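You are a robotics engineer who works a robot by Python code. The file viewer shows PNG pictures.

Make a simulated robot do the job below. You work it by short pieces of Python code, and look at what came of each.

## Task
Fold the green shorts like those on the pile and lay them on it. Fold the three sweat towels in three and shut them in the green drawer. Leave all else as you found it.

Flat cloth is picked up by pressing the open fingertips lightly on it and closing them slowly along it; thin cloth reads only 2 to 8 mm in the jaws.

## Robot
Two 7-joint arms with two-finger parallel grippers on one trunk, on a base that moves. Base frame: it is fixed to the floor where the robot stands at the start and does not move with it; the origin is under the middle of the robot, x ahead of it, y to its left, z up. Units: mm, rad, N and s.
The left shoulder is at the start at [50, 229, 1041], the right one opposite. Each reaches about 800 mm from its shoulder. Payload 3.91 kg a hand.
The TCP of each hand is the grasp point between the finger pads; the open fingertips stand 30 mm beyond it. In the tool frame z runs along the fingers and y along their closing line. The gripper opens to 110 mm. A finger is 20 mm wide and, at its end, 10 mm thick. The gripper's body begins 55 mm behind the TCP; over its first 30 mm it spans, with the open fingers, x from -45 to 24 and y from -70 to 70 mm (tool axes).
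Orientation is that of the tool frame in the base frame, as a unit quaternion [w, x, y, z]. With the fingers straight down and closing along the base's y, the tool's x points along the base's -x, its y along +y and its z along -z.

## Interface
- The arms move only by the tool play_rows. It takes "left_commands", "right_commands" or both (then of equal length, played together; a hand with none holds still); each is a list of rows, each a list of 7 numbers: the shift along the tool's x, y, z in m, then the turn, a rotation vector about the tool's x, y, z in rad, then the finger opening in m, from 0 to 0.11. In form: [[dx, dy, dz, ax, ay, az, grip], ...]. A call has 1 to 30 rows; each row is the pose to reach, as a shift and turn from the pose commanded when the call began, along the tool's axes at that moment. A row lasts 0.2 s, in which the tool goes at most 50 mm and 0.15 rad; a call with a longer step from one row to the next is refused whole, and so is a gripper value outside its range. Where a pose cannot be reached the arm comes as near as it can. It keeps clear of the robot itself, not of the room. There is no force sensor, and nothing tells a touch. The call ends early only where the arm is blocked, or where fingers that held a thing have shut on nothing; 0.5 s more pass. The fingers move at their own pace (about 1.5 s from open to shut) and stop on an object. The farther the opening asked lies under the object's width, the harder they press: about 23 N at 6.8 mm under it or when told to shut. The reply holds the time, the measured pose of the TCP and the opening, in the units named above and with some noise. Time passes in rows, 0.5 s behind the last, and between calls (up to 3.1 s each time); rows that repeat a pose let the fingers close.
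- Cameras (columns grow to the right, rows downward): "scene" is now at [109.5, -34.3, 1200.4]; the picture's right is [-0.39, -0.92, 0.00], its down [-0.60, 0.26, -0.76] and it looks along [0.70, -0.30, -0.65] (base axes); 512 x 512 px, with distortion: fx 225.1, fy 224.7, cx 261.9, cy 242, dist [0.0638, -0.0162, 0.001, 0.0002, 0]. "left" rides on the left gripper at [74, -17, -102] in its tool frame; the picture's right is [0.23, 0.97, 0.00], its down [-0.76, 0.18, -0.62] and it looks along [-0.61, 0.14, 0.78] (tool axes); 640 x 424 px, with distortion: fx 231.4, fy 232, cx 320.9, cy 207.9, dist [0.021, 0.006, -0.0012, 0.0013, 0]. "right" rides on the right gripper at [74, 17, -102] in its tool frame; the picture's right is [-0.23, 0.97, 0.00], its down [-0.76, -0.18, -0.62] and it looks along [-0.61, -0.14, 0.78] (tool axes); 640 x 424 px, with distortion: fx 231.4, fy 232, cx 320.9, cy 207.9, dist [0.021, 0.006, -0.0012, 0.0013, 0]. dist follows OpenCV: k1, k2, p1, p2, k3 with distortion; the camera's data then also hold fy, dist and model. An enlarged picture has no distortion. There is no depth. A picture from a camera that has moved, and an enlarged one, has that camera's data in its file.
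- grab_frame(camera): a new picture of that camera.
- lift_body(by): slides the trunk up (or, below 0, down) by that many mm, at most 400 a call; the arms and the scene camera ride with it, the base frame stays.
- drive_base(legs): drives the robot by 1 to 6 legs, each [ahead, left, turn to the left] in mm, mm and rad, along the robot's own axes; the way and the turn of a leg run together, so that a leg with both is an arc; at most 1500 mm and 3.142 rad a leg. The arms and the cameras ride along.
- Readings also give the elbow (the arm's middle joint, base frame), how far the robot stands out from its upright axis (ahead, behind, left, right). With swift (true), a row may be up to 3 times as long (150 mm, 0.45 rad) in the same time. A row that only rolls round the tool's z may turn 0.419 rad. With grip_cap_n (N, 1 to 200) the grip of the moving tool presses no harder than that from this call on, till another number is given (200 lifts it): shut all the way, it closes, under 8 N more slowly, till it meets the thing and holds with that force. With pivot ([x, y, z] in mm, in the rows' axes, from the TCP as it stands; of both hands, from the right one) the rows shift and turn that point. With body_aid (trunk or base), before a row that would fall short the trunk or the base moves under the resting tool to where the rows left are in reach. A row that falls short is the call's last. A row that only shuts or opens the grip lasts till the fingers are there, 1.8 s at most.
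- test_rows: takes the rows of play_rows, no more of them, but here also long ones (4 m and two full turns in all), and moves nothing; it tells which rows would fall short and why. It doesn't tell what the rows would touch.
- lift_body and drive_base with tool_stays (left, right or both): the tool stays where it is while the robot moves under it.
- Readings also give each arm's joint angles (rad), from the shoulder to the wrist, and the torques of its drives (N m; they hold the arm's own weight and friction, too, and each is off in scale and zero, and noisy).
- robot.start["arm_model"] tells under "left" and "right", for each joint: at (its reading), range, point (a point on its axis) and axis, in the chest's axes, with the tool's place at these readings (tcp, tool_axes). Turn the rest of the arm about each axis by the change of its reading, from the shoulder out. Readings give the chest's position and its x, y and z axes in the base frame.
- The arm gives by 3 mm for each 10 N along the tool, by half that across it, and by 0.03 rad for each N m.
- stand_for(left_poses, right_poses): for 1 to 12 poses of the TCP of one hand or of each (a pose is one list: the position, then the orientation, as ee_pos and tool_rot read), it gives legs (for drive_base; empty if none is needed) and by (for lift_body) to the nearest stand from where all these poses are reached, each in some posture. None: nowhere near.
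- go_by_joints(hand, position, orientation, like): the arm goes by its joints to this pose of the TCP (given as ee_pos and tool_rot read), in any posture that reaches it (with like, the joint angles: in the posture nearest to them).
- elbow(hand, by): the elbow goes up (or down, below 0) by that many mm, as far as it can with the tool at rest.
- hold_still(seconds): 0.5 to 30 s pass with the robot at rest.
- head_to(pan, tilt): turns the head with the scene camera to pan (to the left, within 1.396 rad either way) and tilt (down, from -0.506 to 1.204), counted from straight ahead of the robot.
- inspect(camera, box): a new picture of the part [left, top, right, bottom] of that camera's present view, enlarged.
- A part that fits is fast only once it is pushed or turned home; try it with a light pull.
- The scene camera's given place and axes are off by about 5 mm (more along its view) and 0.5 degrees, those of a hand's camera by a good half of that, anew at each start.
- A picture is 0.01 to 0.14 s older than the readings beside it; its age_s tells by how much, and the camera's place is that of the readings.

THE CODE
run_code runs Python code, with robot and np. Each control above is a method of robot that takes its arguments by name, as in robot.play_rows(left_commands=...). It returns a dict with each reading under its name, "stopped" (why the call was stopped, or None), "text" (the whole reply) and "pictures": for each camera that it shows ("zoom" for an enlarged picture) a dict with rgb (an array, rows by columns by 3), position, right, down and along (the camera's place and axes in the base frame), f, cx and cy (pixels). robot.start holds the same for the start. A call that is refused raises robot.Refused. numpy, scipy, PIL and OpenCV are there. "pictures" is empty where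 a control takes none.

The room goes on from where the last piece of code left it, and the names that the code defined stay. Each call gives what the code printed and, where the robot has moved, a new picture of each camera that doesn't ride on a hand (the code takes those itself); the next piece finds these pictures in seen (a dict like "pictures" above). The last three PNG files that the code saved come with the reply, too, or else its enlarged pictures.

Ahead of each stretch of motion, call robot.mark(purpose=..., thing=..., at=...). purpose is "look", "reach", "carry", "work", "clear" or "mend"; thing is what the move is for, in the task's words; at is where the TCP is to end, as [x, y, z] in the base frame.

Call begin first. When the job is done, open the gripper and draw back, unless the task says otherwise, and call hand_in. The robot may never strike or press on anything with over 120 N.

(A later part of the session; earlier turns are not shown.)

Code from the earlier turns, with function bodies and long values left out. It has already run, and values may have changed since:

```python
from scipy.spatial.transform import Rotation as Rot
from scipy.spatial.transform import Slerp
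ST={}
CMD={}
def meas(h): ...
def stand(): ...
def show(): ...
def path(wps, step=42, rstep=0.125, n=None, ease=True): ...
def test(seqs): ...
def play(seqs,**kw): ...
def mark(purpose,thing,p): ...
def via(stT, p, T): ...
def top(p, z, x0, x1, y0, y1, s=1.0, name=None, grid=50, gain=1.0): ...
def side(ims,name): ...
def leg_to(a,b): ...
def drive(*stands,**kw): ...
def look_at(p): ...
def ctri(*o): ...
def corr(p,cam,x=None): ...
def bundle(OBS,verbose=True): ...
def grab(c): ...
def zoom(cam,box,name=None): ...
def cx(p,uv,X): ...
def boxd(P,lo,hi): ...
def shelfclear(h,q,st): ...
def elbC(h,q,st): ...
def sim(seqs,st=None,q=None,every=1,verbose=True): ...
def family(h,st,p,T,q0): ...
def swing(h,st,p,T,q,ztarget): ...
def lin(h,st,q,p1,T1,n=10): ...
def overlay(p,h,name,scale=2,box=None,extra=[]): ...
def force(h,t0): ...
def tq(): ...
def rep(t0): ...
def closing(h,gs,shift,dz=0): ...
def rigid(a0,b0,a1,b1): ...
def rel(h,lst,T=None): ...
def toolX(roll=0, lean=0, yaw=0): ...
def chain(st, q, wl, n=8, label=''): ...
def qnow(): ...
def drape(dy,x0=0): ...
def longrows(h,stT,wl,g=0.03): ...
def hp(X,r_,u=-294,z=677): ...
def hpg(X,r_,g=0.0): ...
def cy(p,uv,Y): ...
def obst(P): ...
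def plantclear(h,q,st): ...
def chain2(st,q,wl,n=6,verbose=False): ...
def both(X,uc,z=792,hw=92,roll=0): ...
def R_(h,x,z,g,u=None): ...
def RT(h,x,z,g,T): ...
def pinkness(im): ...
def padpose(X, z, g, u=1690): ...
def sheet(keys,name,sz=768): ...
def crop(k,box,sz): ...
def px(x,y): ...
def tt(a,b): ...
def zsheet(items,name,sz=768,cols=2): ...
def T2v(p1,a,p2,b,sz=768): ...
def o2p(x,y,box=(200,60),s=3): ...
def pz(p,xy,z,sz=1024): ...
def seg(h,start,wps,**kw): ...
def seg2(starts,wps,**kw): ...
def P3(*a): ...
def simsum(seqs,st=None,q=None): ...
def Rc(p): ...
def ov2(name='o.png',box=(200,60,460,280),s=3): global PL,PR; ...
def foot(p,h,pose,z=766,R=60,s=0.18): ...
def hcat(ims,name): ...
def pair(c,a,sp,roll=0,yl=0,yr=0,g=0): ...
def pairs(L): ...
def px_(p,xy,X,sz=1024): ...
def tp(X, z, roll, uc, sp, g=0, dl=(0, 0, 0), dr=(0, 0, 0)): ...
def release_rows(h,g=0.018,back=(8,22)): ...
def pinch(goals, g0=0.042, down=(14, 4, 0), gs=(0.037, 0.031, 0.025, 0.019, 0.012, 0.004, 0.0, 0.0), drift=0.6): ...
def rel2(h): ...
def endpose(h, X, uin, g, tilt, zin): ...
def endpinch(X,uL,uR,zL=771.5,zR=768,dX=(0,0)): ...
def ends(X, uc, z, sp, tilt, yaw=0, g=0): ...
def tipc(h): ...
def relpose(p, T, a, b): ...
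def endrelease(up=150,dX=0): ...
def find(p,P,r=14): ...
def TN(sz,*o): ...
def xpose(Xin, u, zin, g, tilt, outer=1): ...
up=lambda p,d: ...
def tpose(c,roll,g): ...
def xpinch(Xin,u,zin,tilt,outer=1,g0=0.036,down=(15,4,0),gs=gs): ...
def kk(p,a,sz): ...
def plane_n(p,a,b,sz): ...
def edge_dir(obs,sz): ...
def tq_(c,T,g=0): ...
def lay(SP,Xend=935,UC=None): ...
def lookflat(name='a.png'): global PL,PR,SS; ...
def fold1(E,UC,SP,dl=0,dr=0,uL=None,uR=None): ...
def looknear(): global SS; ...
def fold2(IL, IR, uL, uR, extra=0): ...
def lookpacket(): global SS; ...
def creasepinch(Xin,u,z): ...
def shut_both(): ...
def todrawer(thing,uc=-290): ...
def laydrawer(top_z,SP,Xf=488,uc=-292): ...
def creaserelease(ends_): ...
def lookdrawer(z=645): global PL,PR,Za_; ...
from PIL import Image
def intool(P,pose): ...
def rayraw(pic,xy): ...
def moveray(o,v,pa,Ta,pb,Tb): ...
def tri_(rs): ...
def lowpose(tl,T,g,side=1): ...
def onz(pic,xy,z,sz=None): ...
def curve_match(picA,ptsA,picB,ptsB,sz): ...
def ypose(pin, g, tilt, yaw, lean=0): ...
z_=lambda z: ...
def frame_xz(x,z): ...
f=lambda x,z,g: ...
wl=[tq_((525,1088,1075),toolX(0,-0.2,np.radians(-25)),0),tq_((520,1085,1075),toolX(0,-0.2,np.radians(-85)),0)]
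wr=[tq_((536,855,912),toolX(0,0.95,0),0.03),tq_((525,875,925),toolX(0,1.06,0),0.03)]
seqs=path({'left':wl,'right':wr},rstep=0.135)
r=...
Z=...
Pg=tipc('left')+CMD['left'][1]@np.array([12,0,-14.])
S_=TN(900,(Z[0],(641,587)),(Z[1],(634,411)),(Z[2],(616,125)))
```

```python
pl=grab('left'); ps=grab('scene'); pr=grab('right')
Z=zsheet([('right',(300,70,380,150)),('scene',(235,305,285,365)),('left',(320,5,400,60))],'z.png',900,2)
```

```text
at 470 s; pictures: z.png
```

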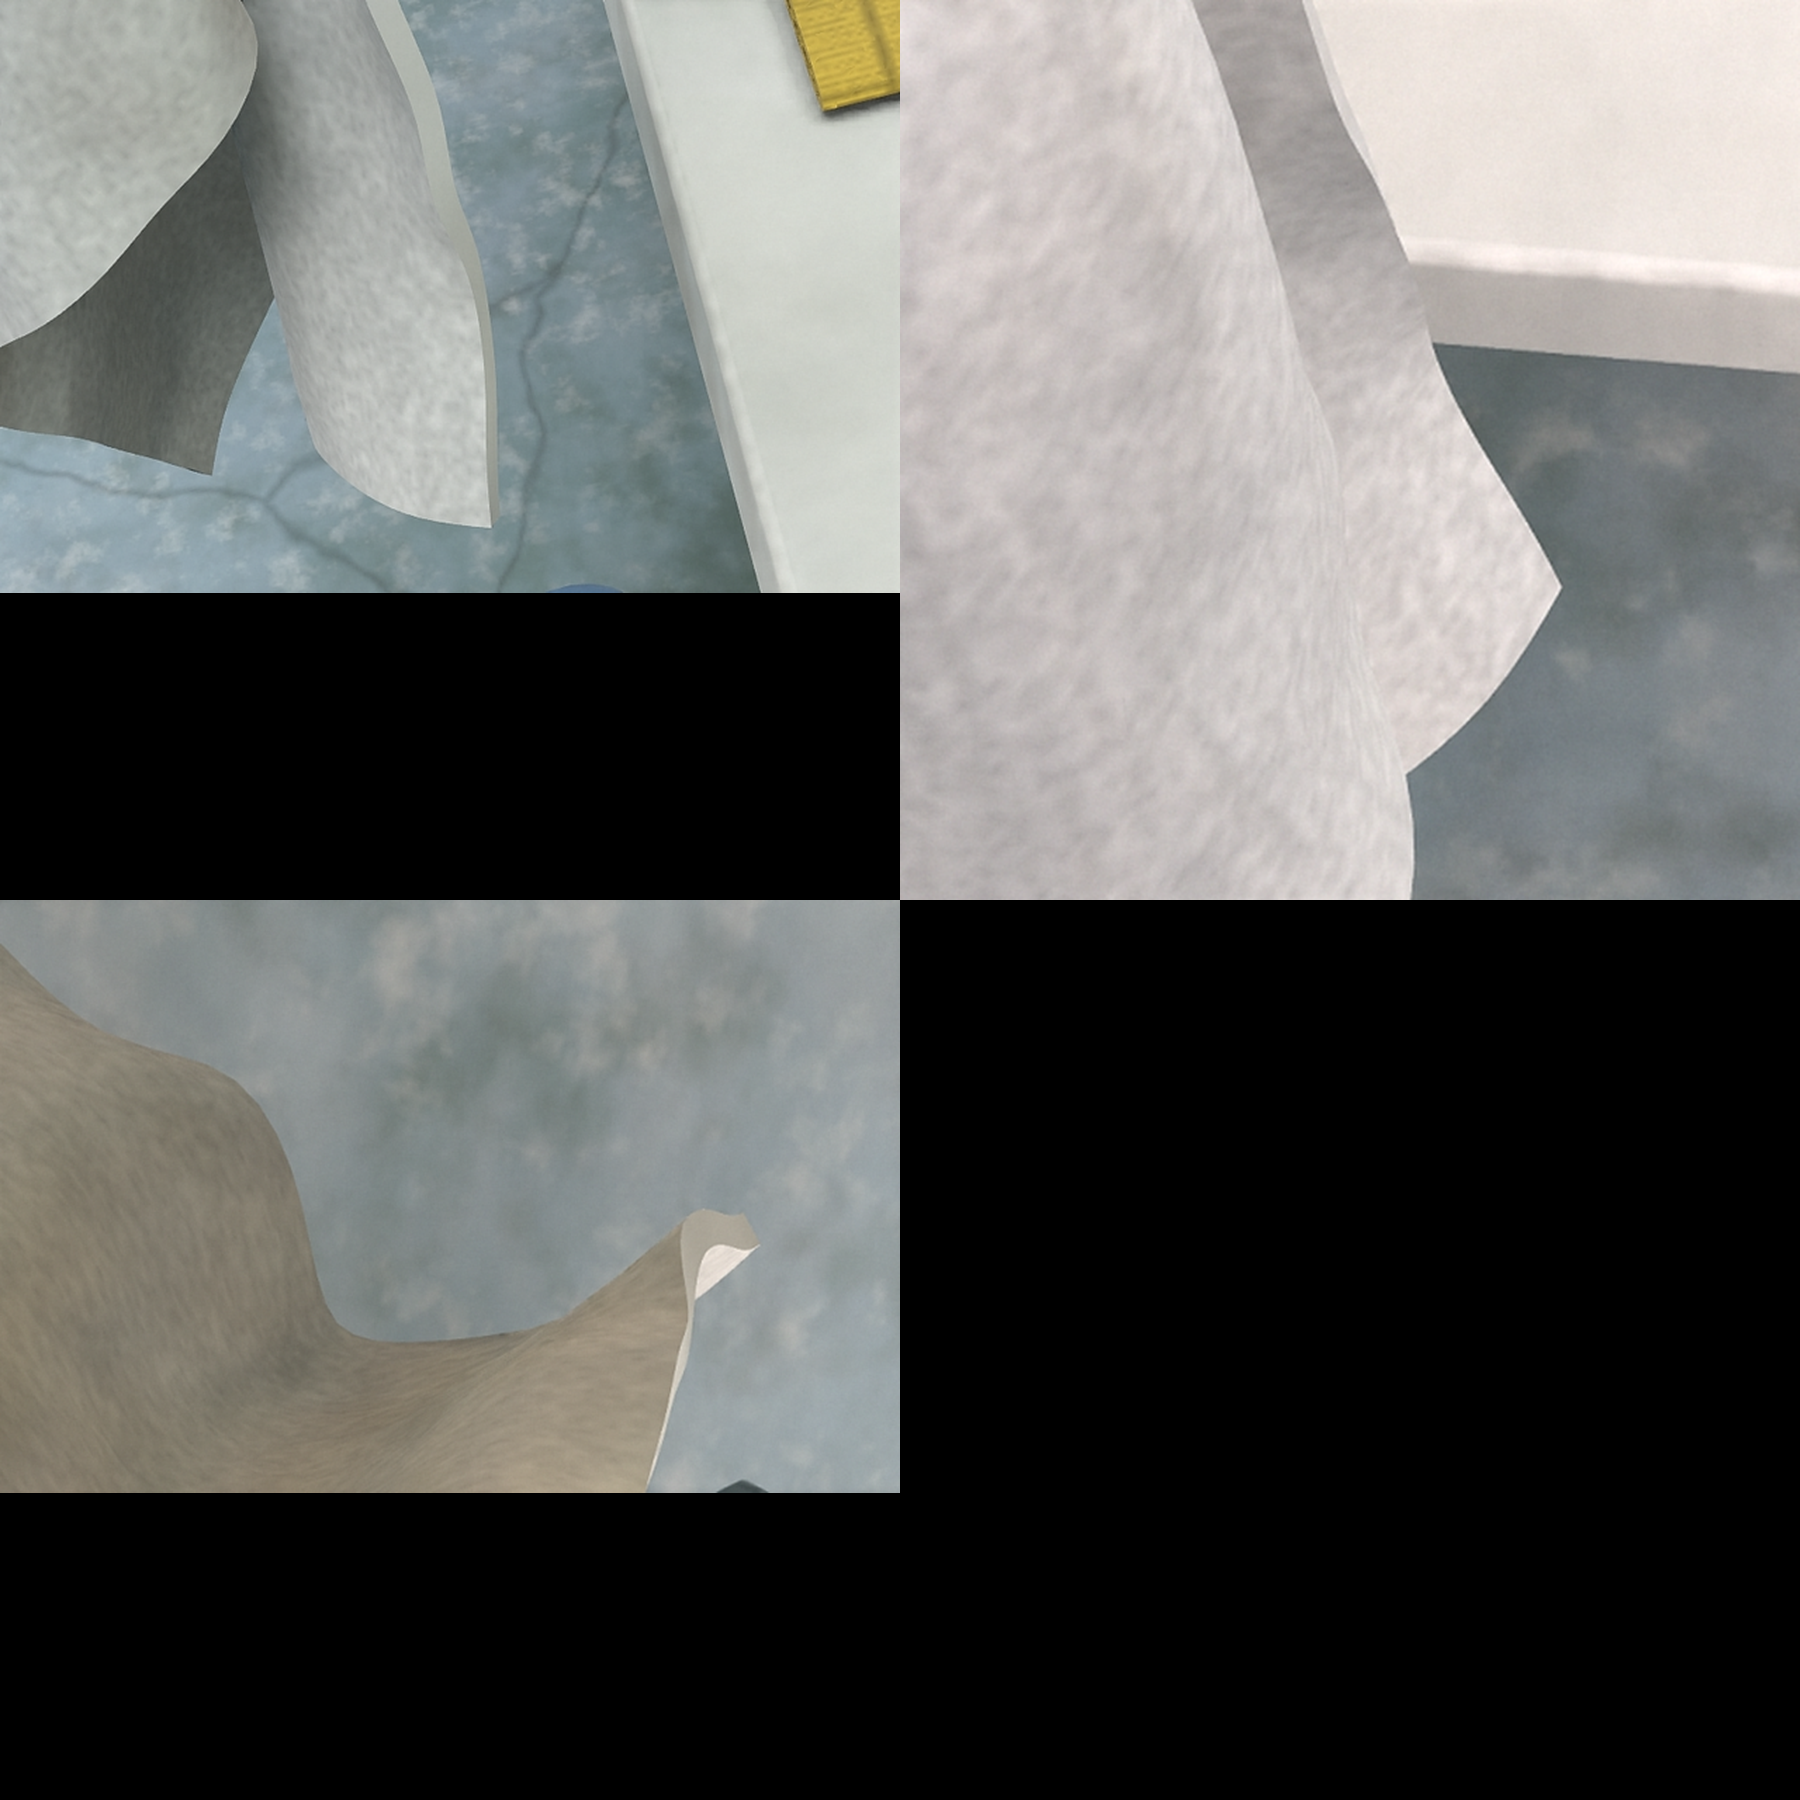

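```python
S_=TN(900,(Z[0],(492,527)),(Z[1],(662,587)),(Z[2],(760,346))); print(S_)
for r_ in curve_match(Z[1],[(630,640),(590,695),(545,745),(507,773)],Z[0],[(492,527),(440,521),(400,510),(360,490),(325,460),(305,410),(285,340),(275,300)],900): print('short',r_)
for r_ in curve_match(Z[0],[(488,450),(485,370),(478,290),(450,215),(425,130),(395,60)],Z[1],[(662,587),(610,500),(560,415),(535,350),(512,270),(480,190),(440,110),(410,20)],900): print('long',r_)
```

```text
(array([ 545.37, 1010.32,  772.35]), [0.3, 4.6, 4.7])
short (array([ 538.93, 1017.86,  766.57]), [0.0, 0.0])
short (array([ 532.23, 1022.25,  765.5 ]), [0.0, 0.0])
short (array([ 525.6 , 1027.15,  765.67]), [0.0, 0.0])
short (array([ 515.29, 1030.83,  780.11]), [0.0, 0.0])
long (array([ 547.4 , 1020.92,  782.44]), [0.1, 0.1])
long (array([ 549.23, 1027.12,  796.9 ]), [0.0, 0.0])
long (array([ 550.22, 1031.23,  812.47]), [0.1, 0.1])
long (array([ 547.51, 1033.03,  828.91]), [0.0, 0.0])
long (array([ 545.75, 1035.77,  844.71]), [0.0, 0.0])
long (array([ 542.95, 1037.66,  857.31]), [0.1, 0.1])
at 470 s; pictures: none, as the robot has not moved
```

```python
Tg=toolX(0,1.06,np.radians(33)); eS=np.array([549,1026,795.])
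tipg=eS+16*Tg[:,2]
pre=tq_(eS-22*Tg[:,2],Tg,0.032)
seqs=path({'right':[tq_((565,950,860),toolX(0,1.06,np.radians(20)),0.031),pre]},step=34)
print(len(seqs['right']),simsum(seqs)); r=test({'right':seqs['right']+[tq_(tipg,Tg,0.03)]}); print(r['text'][:300])
if 'every row' in r['text']:
    mark('reach','white sweat towel',tq_(tipg,Tg)[0])
    r=play(seqs); print(r['stopped'],ST['left_opening'],ST['right_opening'])
    pl=grab('left'); ps=grab('scene'); pr=grab('right')
    Z=zsheet([('right',find(pr,eS,75)),('scene',find(ps,eS,30)),('left',find(pl,eS,35))],'z.png',900,2)
```

```text
{'err': 0, 'arms': 182, 'shL': 345, 'shR': 289, 'bL': 134, 'bR': 166} qL [2.12, 0.53, -1.34, 1.76, 2.38, -1.94, -1.55] qR [1.34, 0.63, -1.63, 1.71, -0.71, 1.06, -1.46] elb [ 507.68 1362.38 1173.6 ] [506.73 598.11 965.22]
8 {'left': array([ 2.12,  0.53, -1.34,  1.76,  2.38, -1.94, -1.55]), 'right': array([ 1.34,  0.63, -1.63,  1.71, -0.71,  1.06, -1.46])}
every row is in reach
every row is in reach
None 2.9 29.9
at 472 s; pictures: scene, z.png
```

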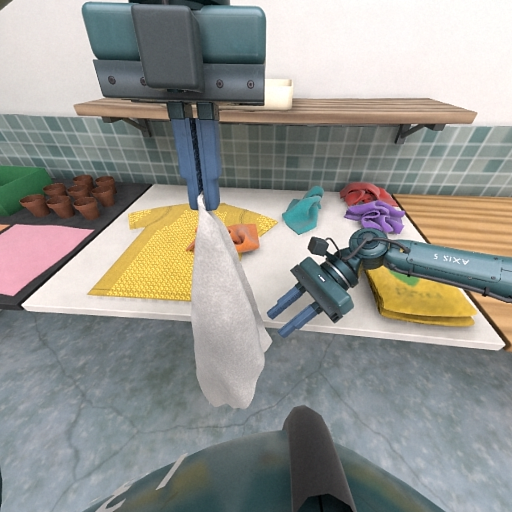

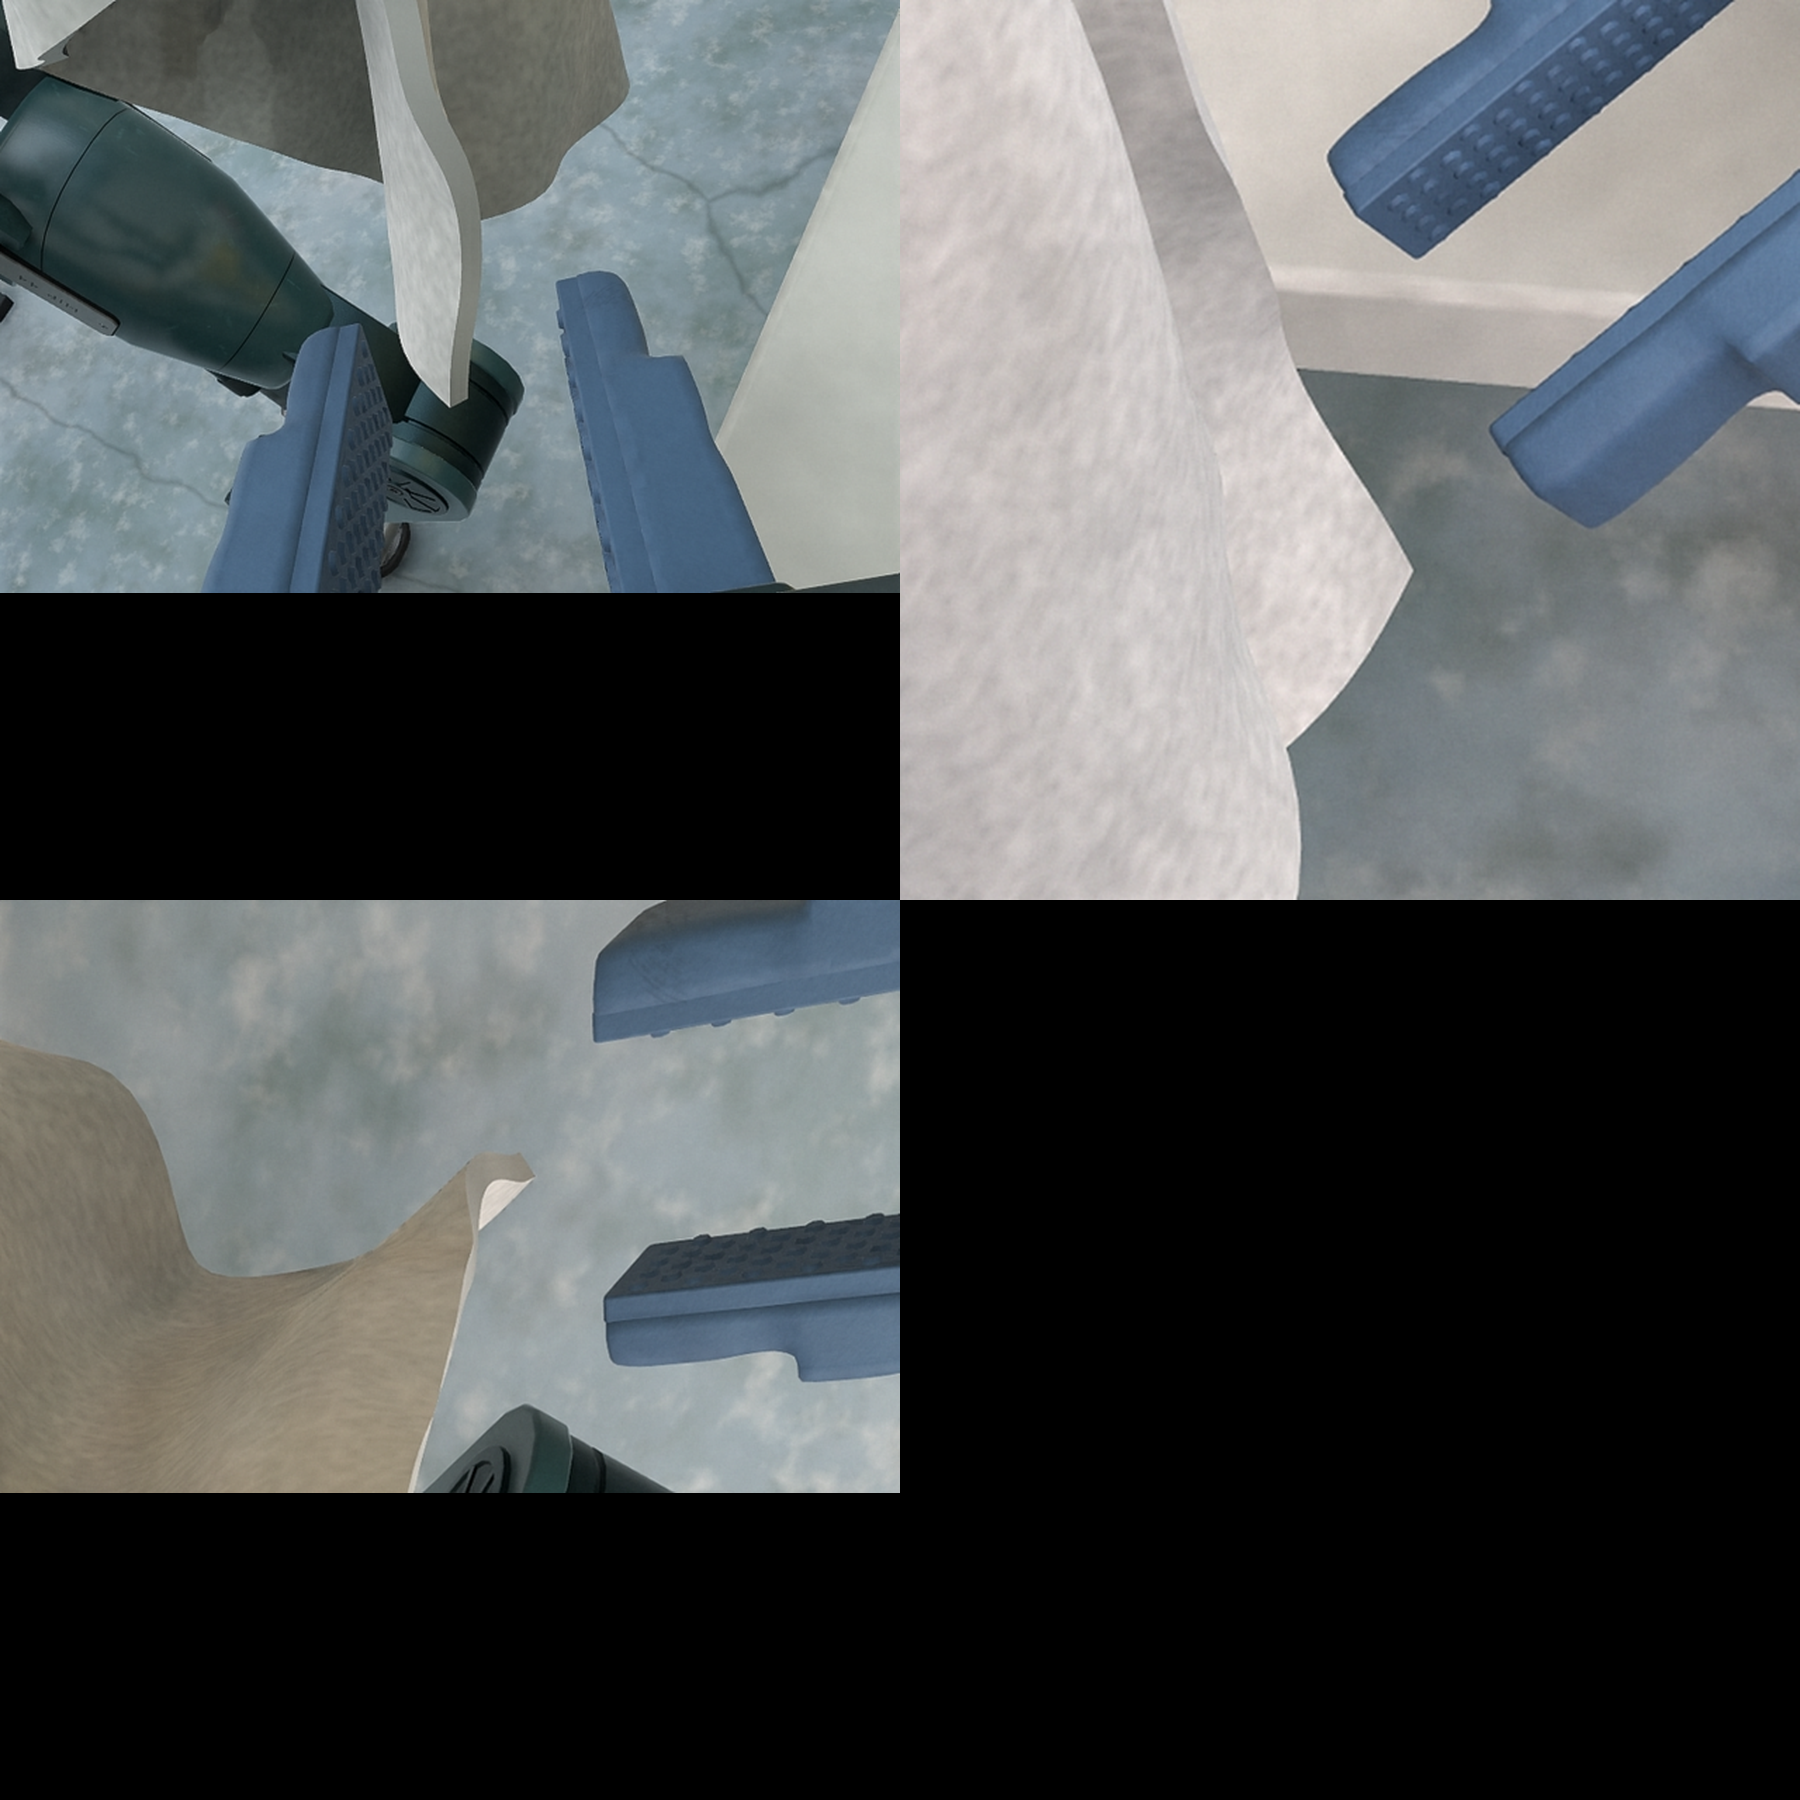

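```python
cur=meas('right')
S_=TN(900,(Z[0],(452,406)),(Z[1],(513,570))); print(S_,intool(S_[0],cur))
Pt=TN(900,(Z[0],(360,325)),(Z[1],(590,430))); print('tip(10,-15,30)',intool(Pt[0],cur),Pt[1])
Pt=TN(900,(Z[0],(557,280)),(Z[1],(457,210))); print('tip(10,15,30)',intool(Pt[0],cur),Pt[1])
for r_ in curve_match(Z[1],[(470,495),(425,420),(395,350),(375,280)],Z[0],[(452,406),(456,330),(463,250),(450,190),(425,130),(400,60),(385,0)],900): print('long',intool(r_[0],cur))
```

```text
(array([ 548.28, 1016.75,  769.78]), [1.1, 1.1]) [-25.69  -6.    57.56]
tip(10,-15,30) [  8.26 -13.87  33.16] [1.0, 1.0]
tip(10,15,30) [ 8.65 19.11 33.09] [0.8, 0.8]
long [-8.14 -1.9  53.88]
long [ 5.99  2.39 50.69]
long [21.6   3.91 45.92]
long [40.9   2.06 39.31]
at 472 s; pictures: none, as the robot has not moved
```

```python
p,T=CMD['right']
f=lambda x,y,z,g:(p+T@np.array([x,y,z]),T,g)
s=[f(-2,-1,12,0.031),f(-5,-3,26,0.028),f(-7,-4,36,0.022),f(-7,-4,39,0.015),f(-7,-4,40,0.007),f(-7,-4,40.5,0.0),f(-7,-4,40.5,0.0)]
r=play({'right':s}); print(r['stopped'],ST['left_opening'],ST['right_opening'])
pl=grab('left'); ps=grab('scene'); pr=grab('right')
Z=zsheet([('right',find(pr,tipc('right'),75)),('scene',find(ps,eS,30))],'z.png',800,2)
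print(tipc('left'),tipc('right'),np.linalg.norm(tipc('left')-tipc('right')))
```

```text
None 2.9 2.7
[ 520. 1085. 1075.] [ 538.72 1034.49  779.85] 300.02655390675204
at 474 s; pictures: scene, z.png
```

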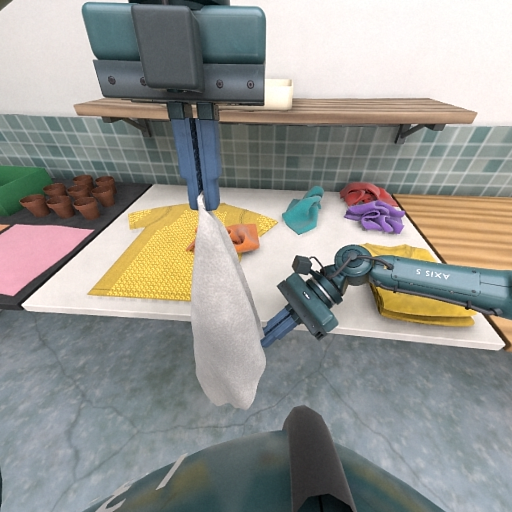

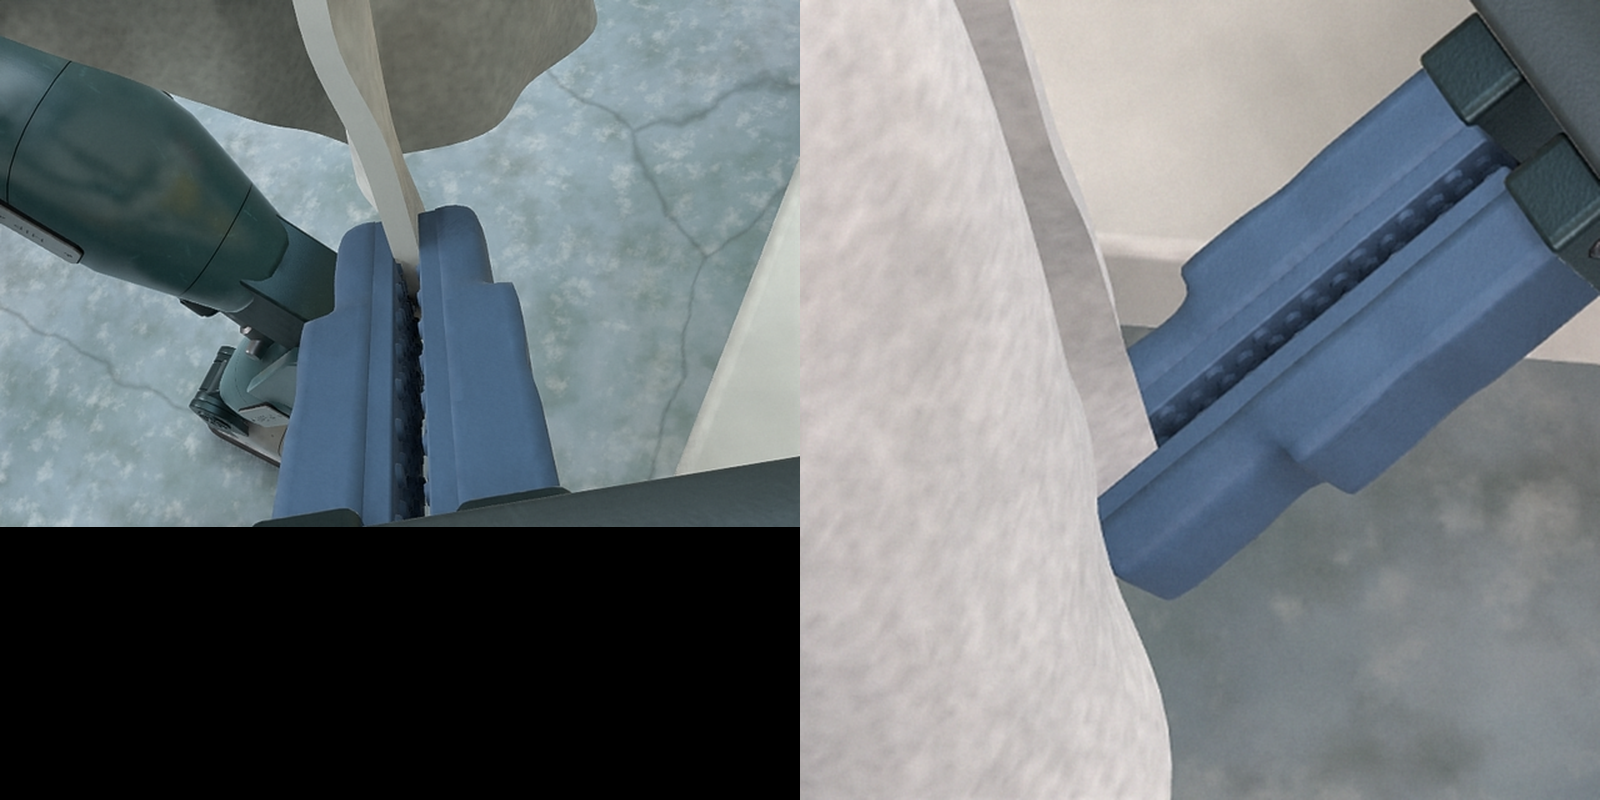

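```python
cL,cR=tipc('left'),tipc('right'); TL0,TR0=CMD['left'][1],CMD['right'][1]
TL1=toolX(0.45,0,np.radians(-88)); TR1=toolX(0,0.1,0)
sl=lambda A,B,t:Slerp([0,1],Rot.from_matrix([A,B]))(t).as_matrix()
m0=(cL+cR)/2; m1=np.array([535,1005,960.])
wl=[];wr=[]
for t,ph,d,dx in[(0.25,30,286,16),(0.5,52,283,10),(0.75,72,282,4),(1,90,282,0)]:
    m=m0+(m1-m0)*t; v=np.array([dx,-np.sin(np.radians(ph))*d,-np.cos(np.radians(ph))*d])
    wl.append(tq_(m-v/2,sl(TL0,TL1,t),0)); wr.append(tq_(m+v/2,sl(TR0,TR1,t),0))
seqs=path({'left':wl,'right':wr},step=30)
print(len(seqs['left']),simsum(seqs),[round(np.linalg.norm((a[0]+30*a[1][:,2])-(b[0]+30*b[1][:,2]))) for a,b in zip(seqs['left'],seqs['right'])]); r=test(seqs); print(r['text'][:300])
if 'every row' in r['text']:
    mark('work','white sweat towel',wr[-1][0])
    r=play(seqs); print(r['stopped'],ST['left_opening'],ST['right_opening'])
    Z=zsheet([('scene',(130,180,430,440))],'z.png',900,1)
```

```text
{'err': 0, 'arms': 152, 'shL': 338, 'shR': 318, 'bL': 136, 'bR': 126} qL [1.77, 1.15, -1.27, 2.27, 2.1, -1.45, -1.88] qR [2.29, 0.79, -1.81, 2.15, -0.97, 1.45, -0.31] elb [ 415.82 1500.84 1059.24] [ 428.52  560.91 1174.64]
11 {'left': array([ 1.77,  1.15, -1.27,  2.27,  2.1 , -1.45, -1.88]), 'right': array([ 2.29,  0.79, -1.81,  2.15, -0.97,  1.45, -0.31])} [296, 290, 286, 284, 284, 283, 283, 282, 281, 282, 282]
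every row is in reach
every row is in reach
None 2.9 2.7
at 477 s; pictures: scene, z.png
```

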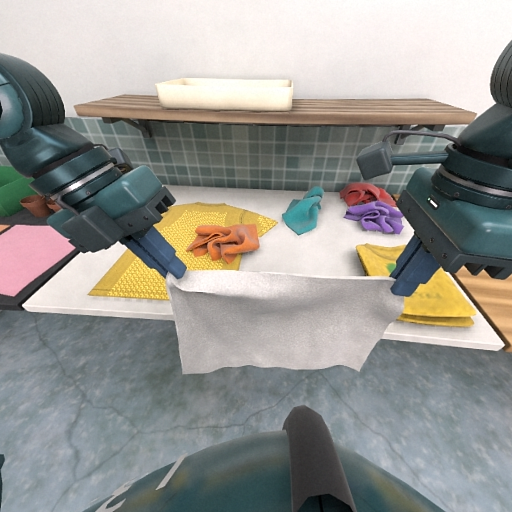

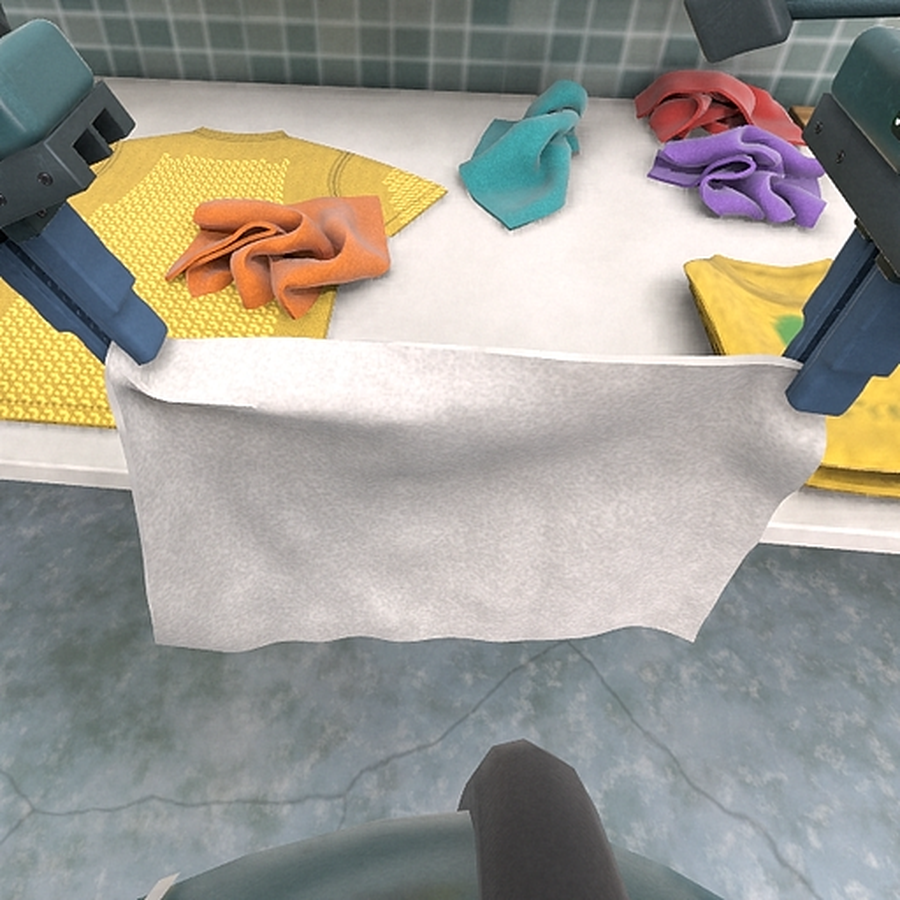

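```python
def onX(pic,xy,X,sz=None):
    s=pic['rgb'].shape[1]/sz if sz else 1
    o,v=rayraw(pic,((xy[0]+0.5)*s-0.5,(xy[1]+0.5)*s-0.5))
    return o+v*(X-o[0])/v[0]
pl=grab('left'); ps=grab('scene'); pr=grab('right')
Z=zsheet([('scene',(130,180,430,440))],'z.png',900,1)
hcat([Image.fromarray(pl['rgb']).resize((960,636),Image.LANCZOS),Image.fromarray(pr['rgb']).resize((960,636),Image.LANCZOS)],'a.png')
for X in (520,535,550): print([onX(Z[0],xy,X,900) for xy in [(157,643),(693,641),(430,345)]])
```

```text
[array([ 520.  , 1205.37,  665.49]), array([520.  , 860.65, 753.8 ]), array([ 520.  , 1021.58,  986.66])]
[array([ 535.  , 1220.34,  624.49]), array([535.  , 848.52, 719.74]), array([ 535.  , 1022.1 ,  970.92])]
[array([ 550.  , 1235.32,  583.49]), array([550.  , 836.39, 685.69]), array([ 550.  , 1022.62,  955.18])]
at 479 s; pictures: z.png, a.png
```

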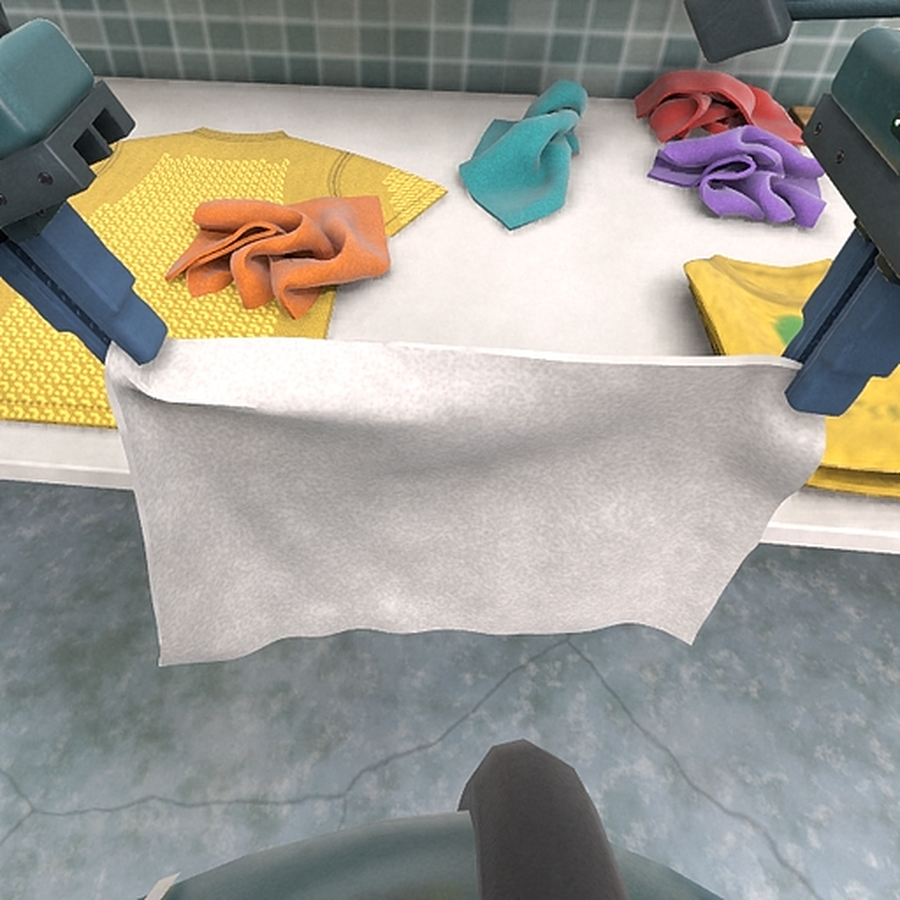

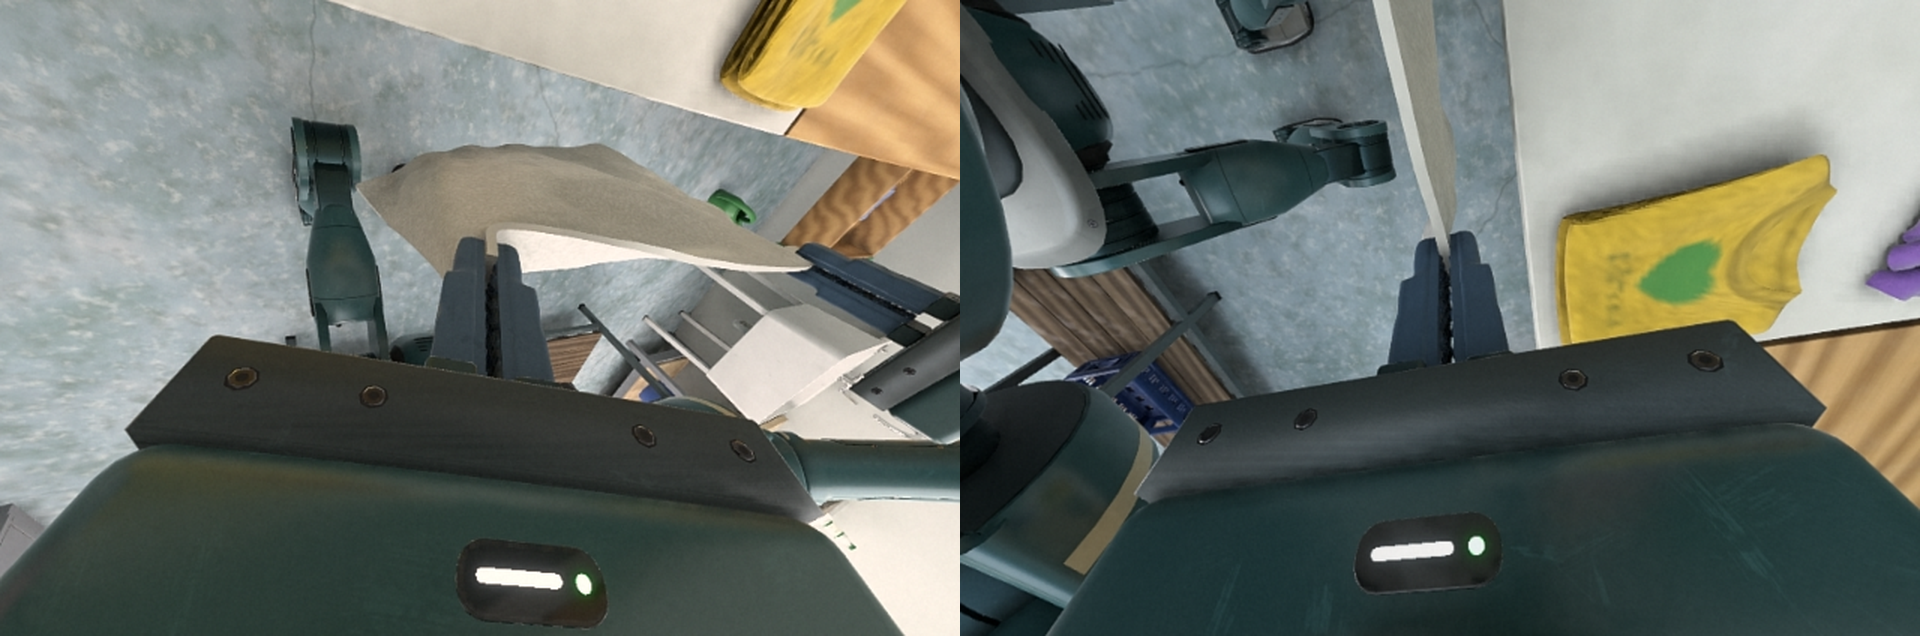

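```python
s_=Z[0]['rgb'].shape[1]/900
for a,b in [((160,665),(358,187)),((692,644),(602,145))]:
    print(tri_([rayraw(Z[0],((a[0]+.5)*s_-.5,(a[1]+.5)*s_-.5)),rayraw(pl,(b[0]/1.5,b[1]/1.5))]))
print(tipc('left'),tipc('right'))
st0=stand(); st1=(225,255,0.0,st0[3])
cur={h:relpose(CMD[h][0],CMD[h][1],st1,st0) for h in CMD}
print({h:cur[h][0]+30*cur[h][1][:,2] for h in cur})
def laylong(c0L,c0R,TL0,TR0,uP=330,sp=282,Xe=868):
    wl=[];wr=[]
    for t,X,z,ro,le in[(0.25,600,920,0.05,0.1),(0.55,700,872,0.2,0.25),(0.85,800,822,0.38,0.4),(1,Xe,790,0.5,0.45)]:
        uL_=c0L[1]+(uP-c0L[1])*min(1,t*1.6)
        wl.append(tq_((X,uL_,z),Rot.from_euler('y',-le*0.3).as_matrix()@toolX(0.45,0,np.radians(-88)),0)); wr.append(tq_((X+8*t,uL_-sp,z-3*t),toolX(ro,0.1*(1-t),0),0))
    return wl,wr
c0={h:cur[h][0]+30*cur[h][1][:,2] for h in cur}
wl,wr=laylong(c0['left'],c0['right'],None,None)
s1=seg2({h:cur[h]+(0,) for h in cur},{'left':wl,'right':wr},step=34)
q=simsum(s1,st=st1)
# right hand to Q
gQ=ypose((680,315,760.3),0.035,0.08,np.radians(-90))
s2=seg2({h:s[-1] for h,s in s1.items()},{'left':[s1['left'][-1]]*3,'right':[tq_((840,50,835),toolX(0.4),0.03),tq_((720,200,860),toolX(0.15,0,-0.9),0.035),up(gQ,26)]})
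q=simsum(s2,st=st1,q=q)
```

```text
(array([ 478.36, 1161.62,  757.06]), [5.2, 5.2])
(array([542.36, 841.97, 702.23]), [1.9, 1.9])
[ 535. 1146.  960.] [535. 864. 960.]
{'left': array([543.26, 408.31, 960.  ]), 'right': array([551.03, 126.42, 960.  ])}
{'err': 0, 'arms': 138, 'shL': 168, 'shR': 475, 'bL': 179, 'bR': 139} qL [1.45, 0.33, -1.45, 0.89, 1.75, -1.21, -2.64] qR [1.78, 0.56, -2.07, 1.37, -1.72, 0.89, -0.65] elb [572.5  566.66 991.49] [ 542.63 -124.25 1073.68]
{'err': 0, 'arms': 28, 'shL': 168, 'shR': 328, 'bL': 271, 'bR': 185} qL [1.45, 0.33, -1.45, 0.89, 1.75, -1.21, -2.64] qR [1.83, -0.13, -2.0, 1.25, -1.18, 1.31, 1.26] elb [572.5  566.66 991.49] [ 571.92   84.6  1095.81]
at 479 s; pictures: none, as the robot has not moved
```

```python
for uP in (290,330):
    wl,wr=laylong(c0['left'],c0['right'],None,None,uP=uP,Xe=885)
    s1=seg2({h:cur[h]+(0,) for h in cur},{'left':wl,'right':wr},step=34)
    q=simsum(s1,st=st1)
    gQ=ypose((662,uP-15,760.3),0.035,0.08,np.radians(-90))
    s2=seg2({h:s[-1] for h,s in s1.items()},{'left':[s1['left'][-1]]*3,'right':[tq_((840,uP-280,835),toolX(0.4),0.03),tq_((700,uP-140,860),toolX(0.15,0,-0.9),0.035),up(gQ,26)]})
    q=simsum(s2,st=st1,q=q)
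print([j['range'] for j in robot.start['arm_model']['left']['joints']] if 'joints' in robot.start['arm_model']['left'] else robot.start['arm_model']['left'].keys())
mark('carry','white sweat towel',(885,300,815))
r=drive((225,255,0.0)); print(stand(),ST['left_opening'],ST['right_opening'],tipc('left'),tipc('right'))
```

```text
{'err': 0, 'arms': 138, 'shL': 189, 'shR': 507, 'bL': 177, 'bR': 139} qL [1.46, 0.16, -1.44, 0.67, 1.76, -1.22, -2.7] qR [1.75, 0.6, -2.05, 1.27, -1.66, 0.87, -0.81] elb [582.69 513.1  994.23] [ 537.4  -135.58 1064.88]
{'err': 0, 'arms': 41, 'shL': 189, 'shR': 367, 'bL': 244, 'bR': 198} qL [1.46, 0.16, -1.44, 0.67, 1.76, -1.22, -2.7] qR [1.86, 0.01, -2.0, 1.47, -1.23, 1.27, 1.33] elb [582.69 513.1  994.23] [ 574.31   41.43 1107.48]
{'err': 0, 'arms': 138, 'shL': 158, 'shR': 470, 'bL': 179, 'bR': 138} qL [1.45, 0.26, -1.44, 0.73, 1.77, -1.23, -2.73] qR [1.76, 0.52, -2.06, 1.27, -1.68, 0.89, -0.72] elb [578.25 543.1  993.18] [ 549.5  -113.05 1068.27]
{'err': 0, 'arms': 36, 'shL': 158, 'shR': 342, 'bL': 260, 'bR': 183} qL [1.45, 0.26, -1.44, 0.73, 1.77, -1.23, -2.73] qR [1.85, -0.12, -2.0, 1.33, -1.19, 1.29, 1.32] elb [578.25 543.1  993.18] [ 571.28   80.26 1101.78]
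dict_keys(['at', 'range', 'point', 'axis', 'slides', 'tcp', 'tool_axes'])
(np.float64(221.5243342536496), np.float64(268.97023875045596), np.float64(-0.00777055046468178), np.float64(1025.9)) 2.9 2.7 [540.37 420.93 960.12] [546.8  137.74 960.36]
at 486 s; pictures: scene
```

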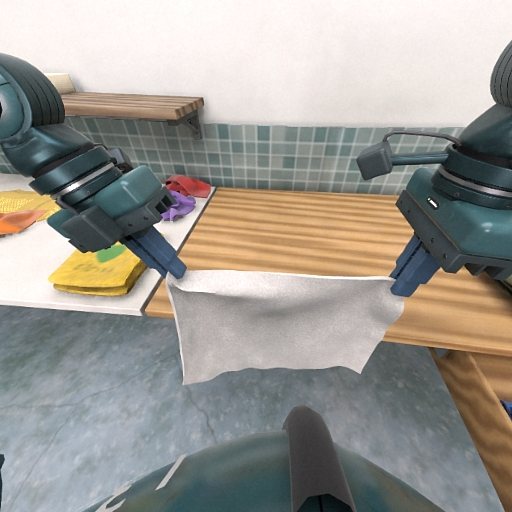

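```python
print(robot.start['arm_model']['left']['range'])
def laylong(c0L,uP=345,sp=284,Xe=876):
    wl=[];wr=[]
    for t,X,z,ro,le,yw in[(0.25,600,922,0.05,0.1,-87),(0.55,700,874,0.2,0.25,-85),(0.85,800,824,0.38,0.4,-82),(1,Xe,790,0.5,0.45,-80)]:
        uL_=c0L[1]+(uP-c0L[1])*min(1,t*1.6)
        wl.append(tq_((X,uL_,z),Rot.from_euler('y',-le*0.3).as_matrix()@toolX(0.45,0,np.radians(yw)),0)); wr.append(tq_((X+6+6*t,uL_-sp,z-5*t),toolX(ro,0.1*(1-t),0),0))
    return wl,wr
wl,wr=laylong(tipc('left'))
seqs=path({'left':wl,'right':wr},step=32)
simsum(seqs); r=test(seqs); print(r['text'][:300])
if 'every row' in r['text']:
    mark('work','white sweat towel',wl[-1][0])
    r=play(seqs); print(r['stopped'],ST['left_opening'],ST['right_opening'])
    pl=grab('left'); ps=grab('scene'); pr=grab('right')
    Z=zsheet([('scene',(200,180,420,360))],'z.png',900,1)
    hcat([top(Z[0],764,580,960,0,420,s=0.5)],'a.png')
```

```text
[[-1.15192, 2.96706], [-0.40143, 2.56563], [-2.56563, 2.56563], [0.03491, 2.51327], [-2.86234, 2.86234], [-2.00713, 2.00713], [-3.00197, 3.00197]]
{'err': 0, 'arms': 139, 'shL': 163, 'shR': 460, 'bL': 180, 'bR': 141} qL [1.45, 0.35, -1.46, 0.92, 1.72, -1.15, -2.49] qR [1.75, 0.51, -2.06, 1.27, -1.68, 0.88, -0.72] elb [569.58 584.33 991.01] [ 544.45  -99.31 1067.47]
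every row is in reach
every row is in reach
None 2.9 2.7
at 489 s; pictures: scene, z.png, a.png
```

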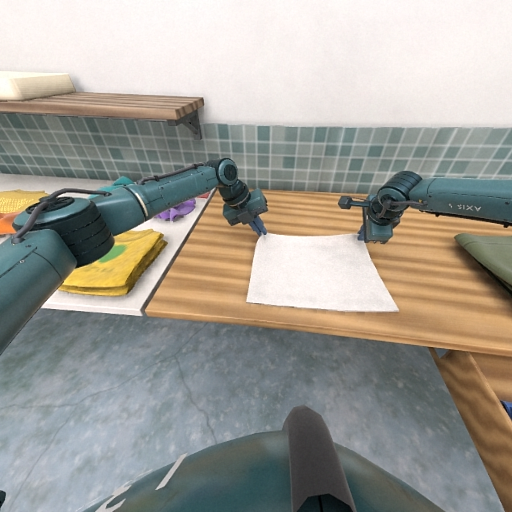

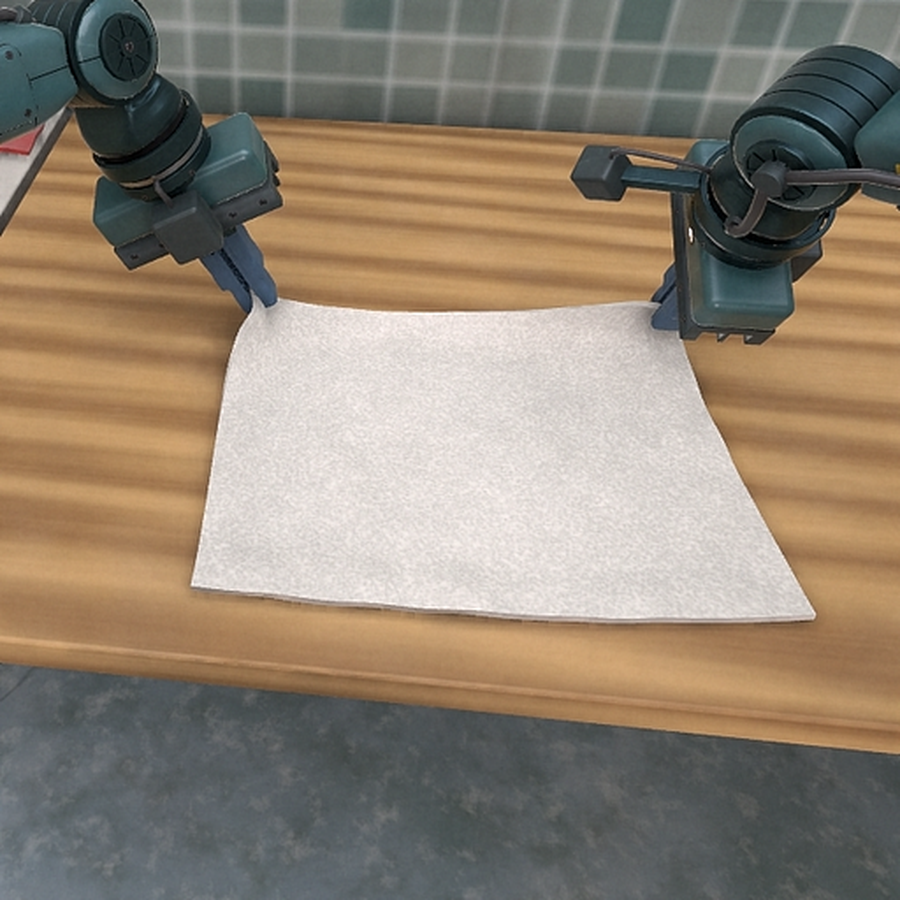

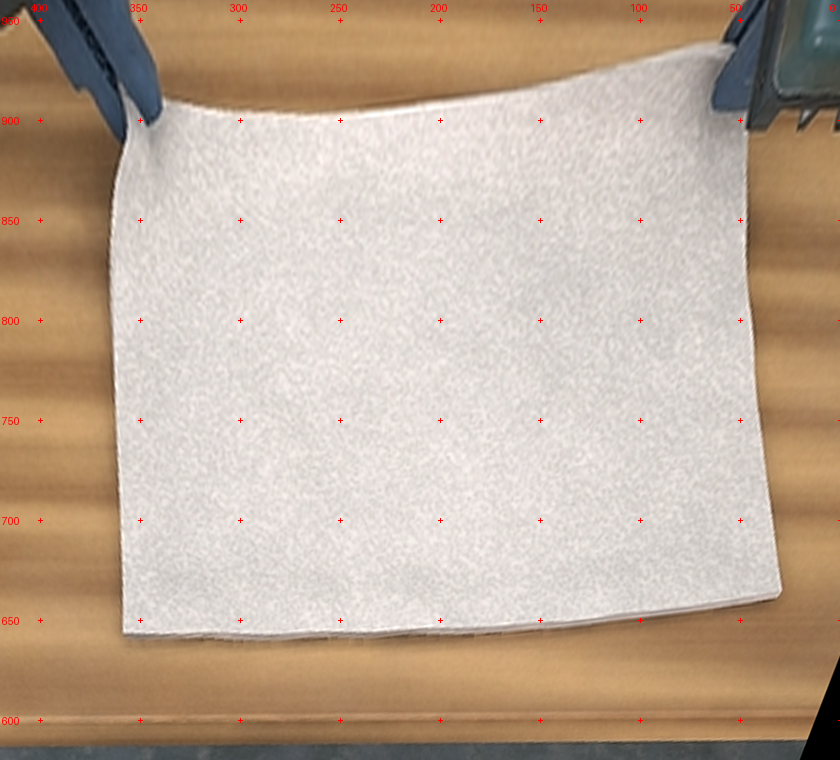

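```python
p,T=CMD['right']
st_=[(p-T[:,2]*3,T,0.016),(p-T[:,2]*14+[2,0,4],T,0.024)]
gQ=ypose((658,328,760.3),0.036,0.08,np.radians(-90))
s2=seg2({'right':st_[-1]},{'right':[tq_((835,75,838),toolX(0.4,0,-0.1),0.032),tq_((700,210,850),toolX(0.15,0,-0.95),0.036),up(gQ,26)]})
seqs={'right':st_+s2['right']}
print(len(seqs['right'])); simsum(seqs); r=test({'right':seqs['right']+[gQ]}); print(r['text'][:300])
if 'every row' in r['text']:
    mark('reach','white sweat towel',gQ[0])
    r=play(seqs); print(r['stopped'],ST['left_opening'],ST['right_opening'])
    pl=grab('left'); ps=grab('scene'); pr=grab('right')
    Z=zsheet([('scene',(200,180,420,360))],'z.png',900,1)
    hcat([foot(pr,'right',gQ,762),Image.fromarray(pr['rgb']).resize((960,636),Image.LANCZOS)],'a.png')
```

```text
18
{'err': 0, 'arms': 42, 'shL': 162, 'shR': 338, 'bL': 273, 'bR': 185} qL [1.45, 0.35, -1.46, 0.91, 1.72, -1.16, -2.5] qR [1.83, -0.12, -1.97, 1.32, -1.22, 1.31, 1.32] elb [570.16 583.   992.01] [ 567.88   91.59 1096.07]
every row is in reach
every row is in reach
None 2.9 35.0
at 494 s; pictures: scene, z.png, a.png
```

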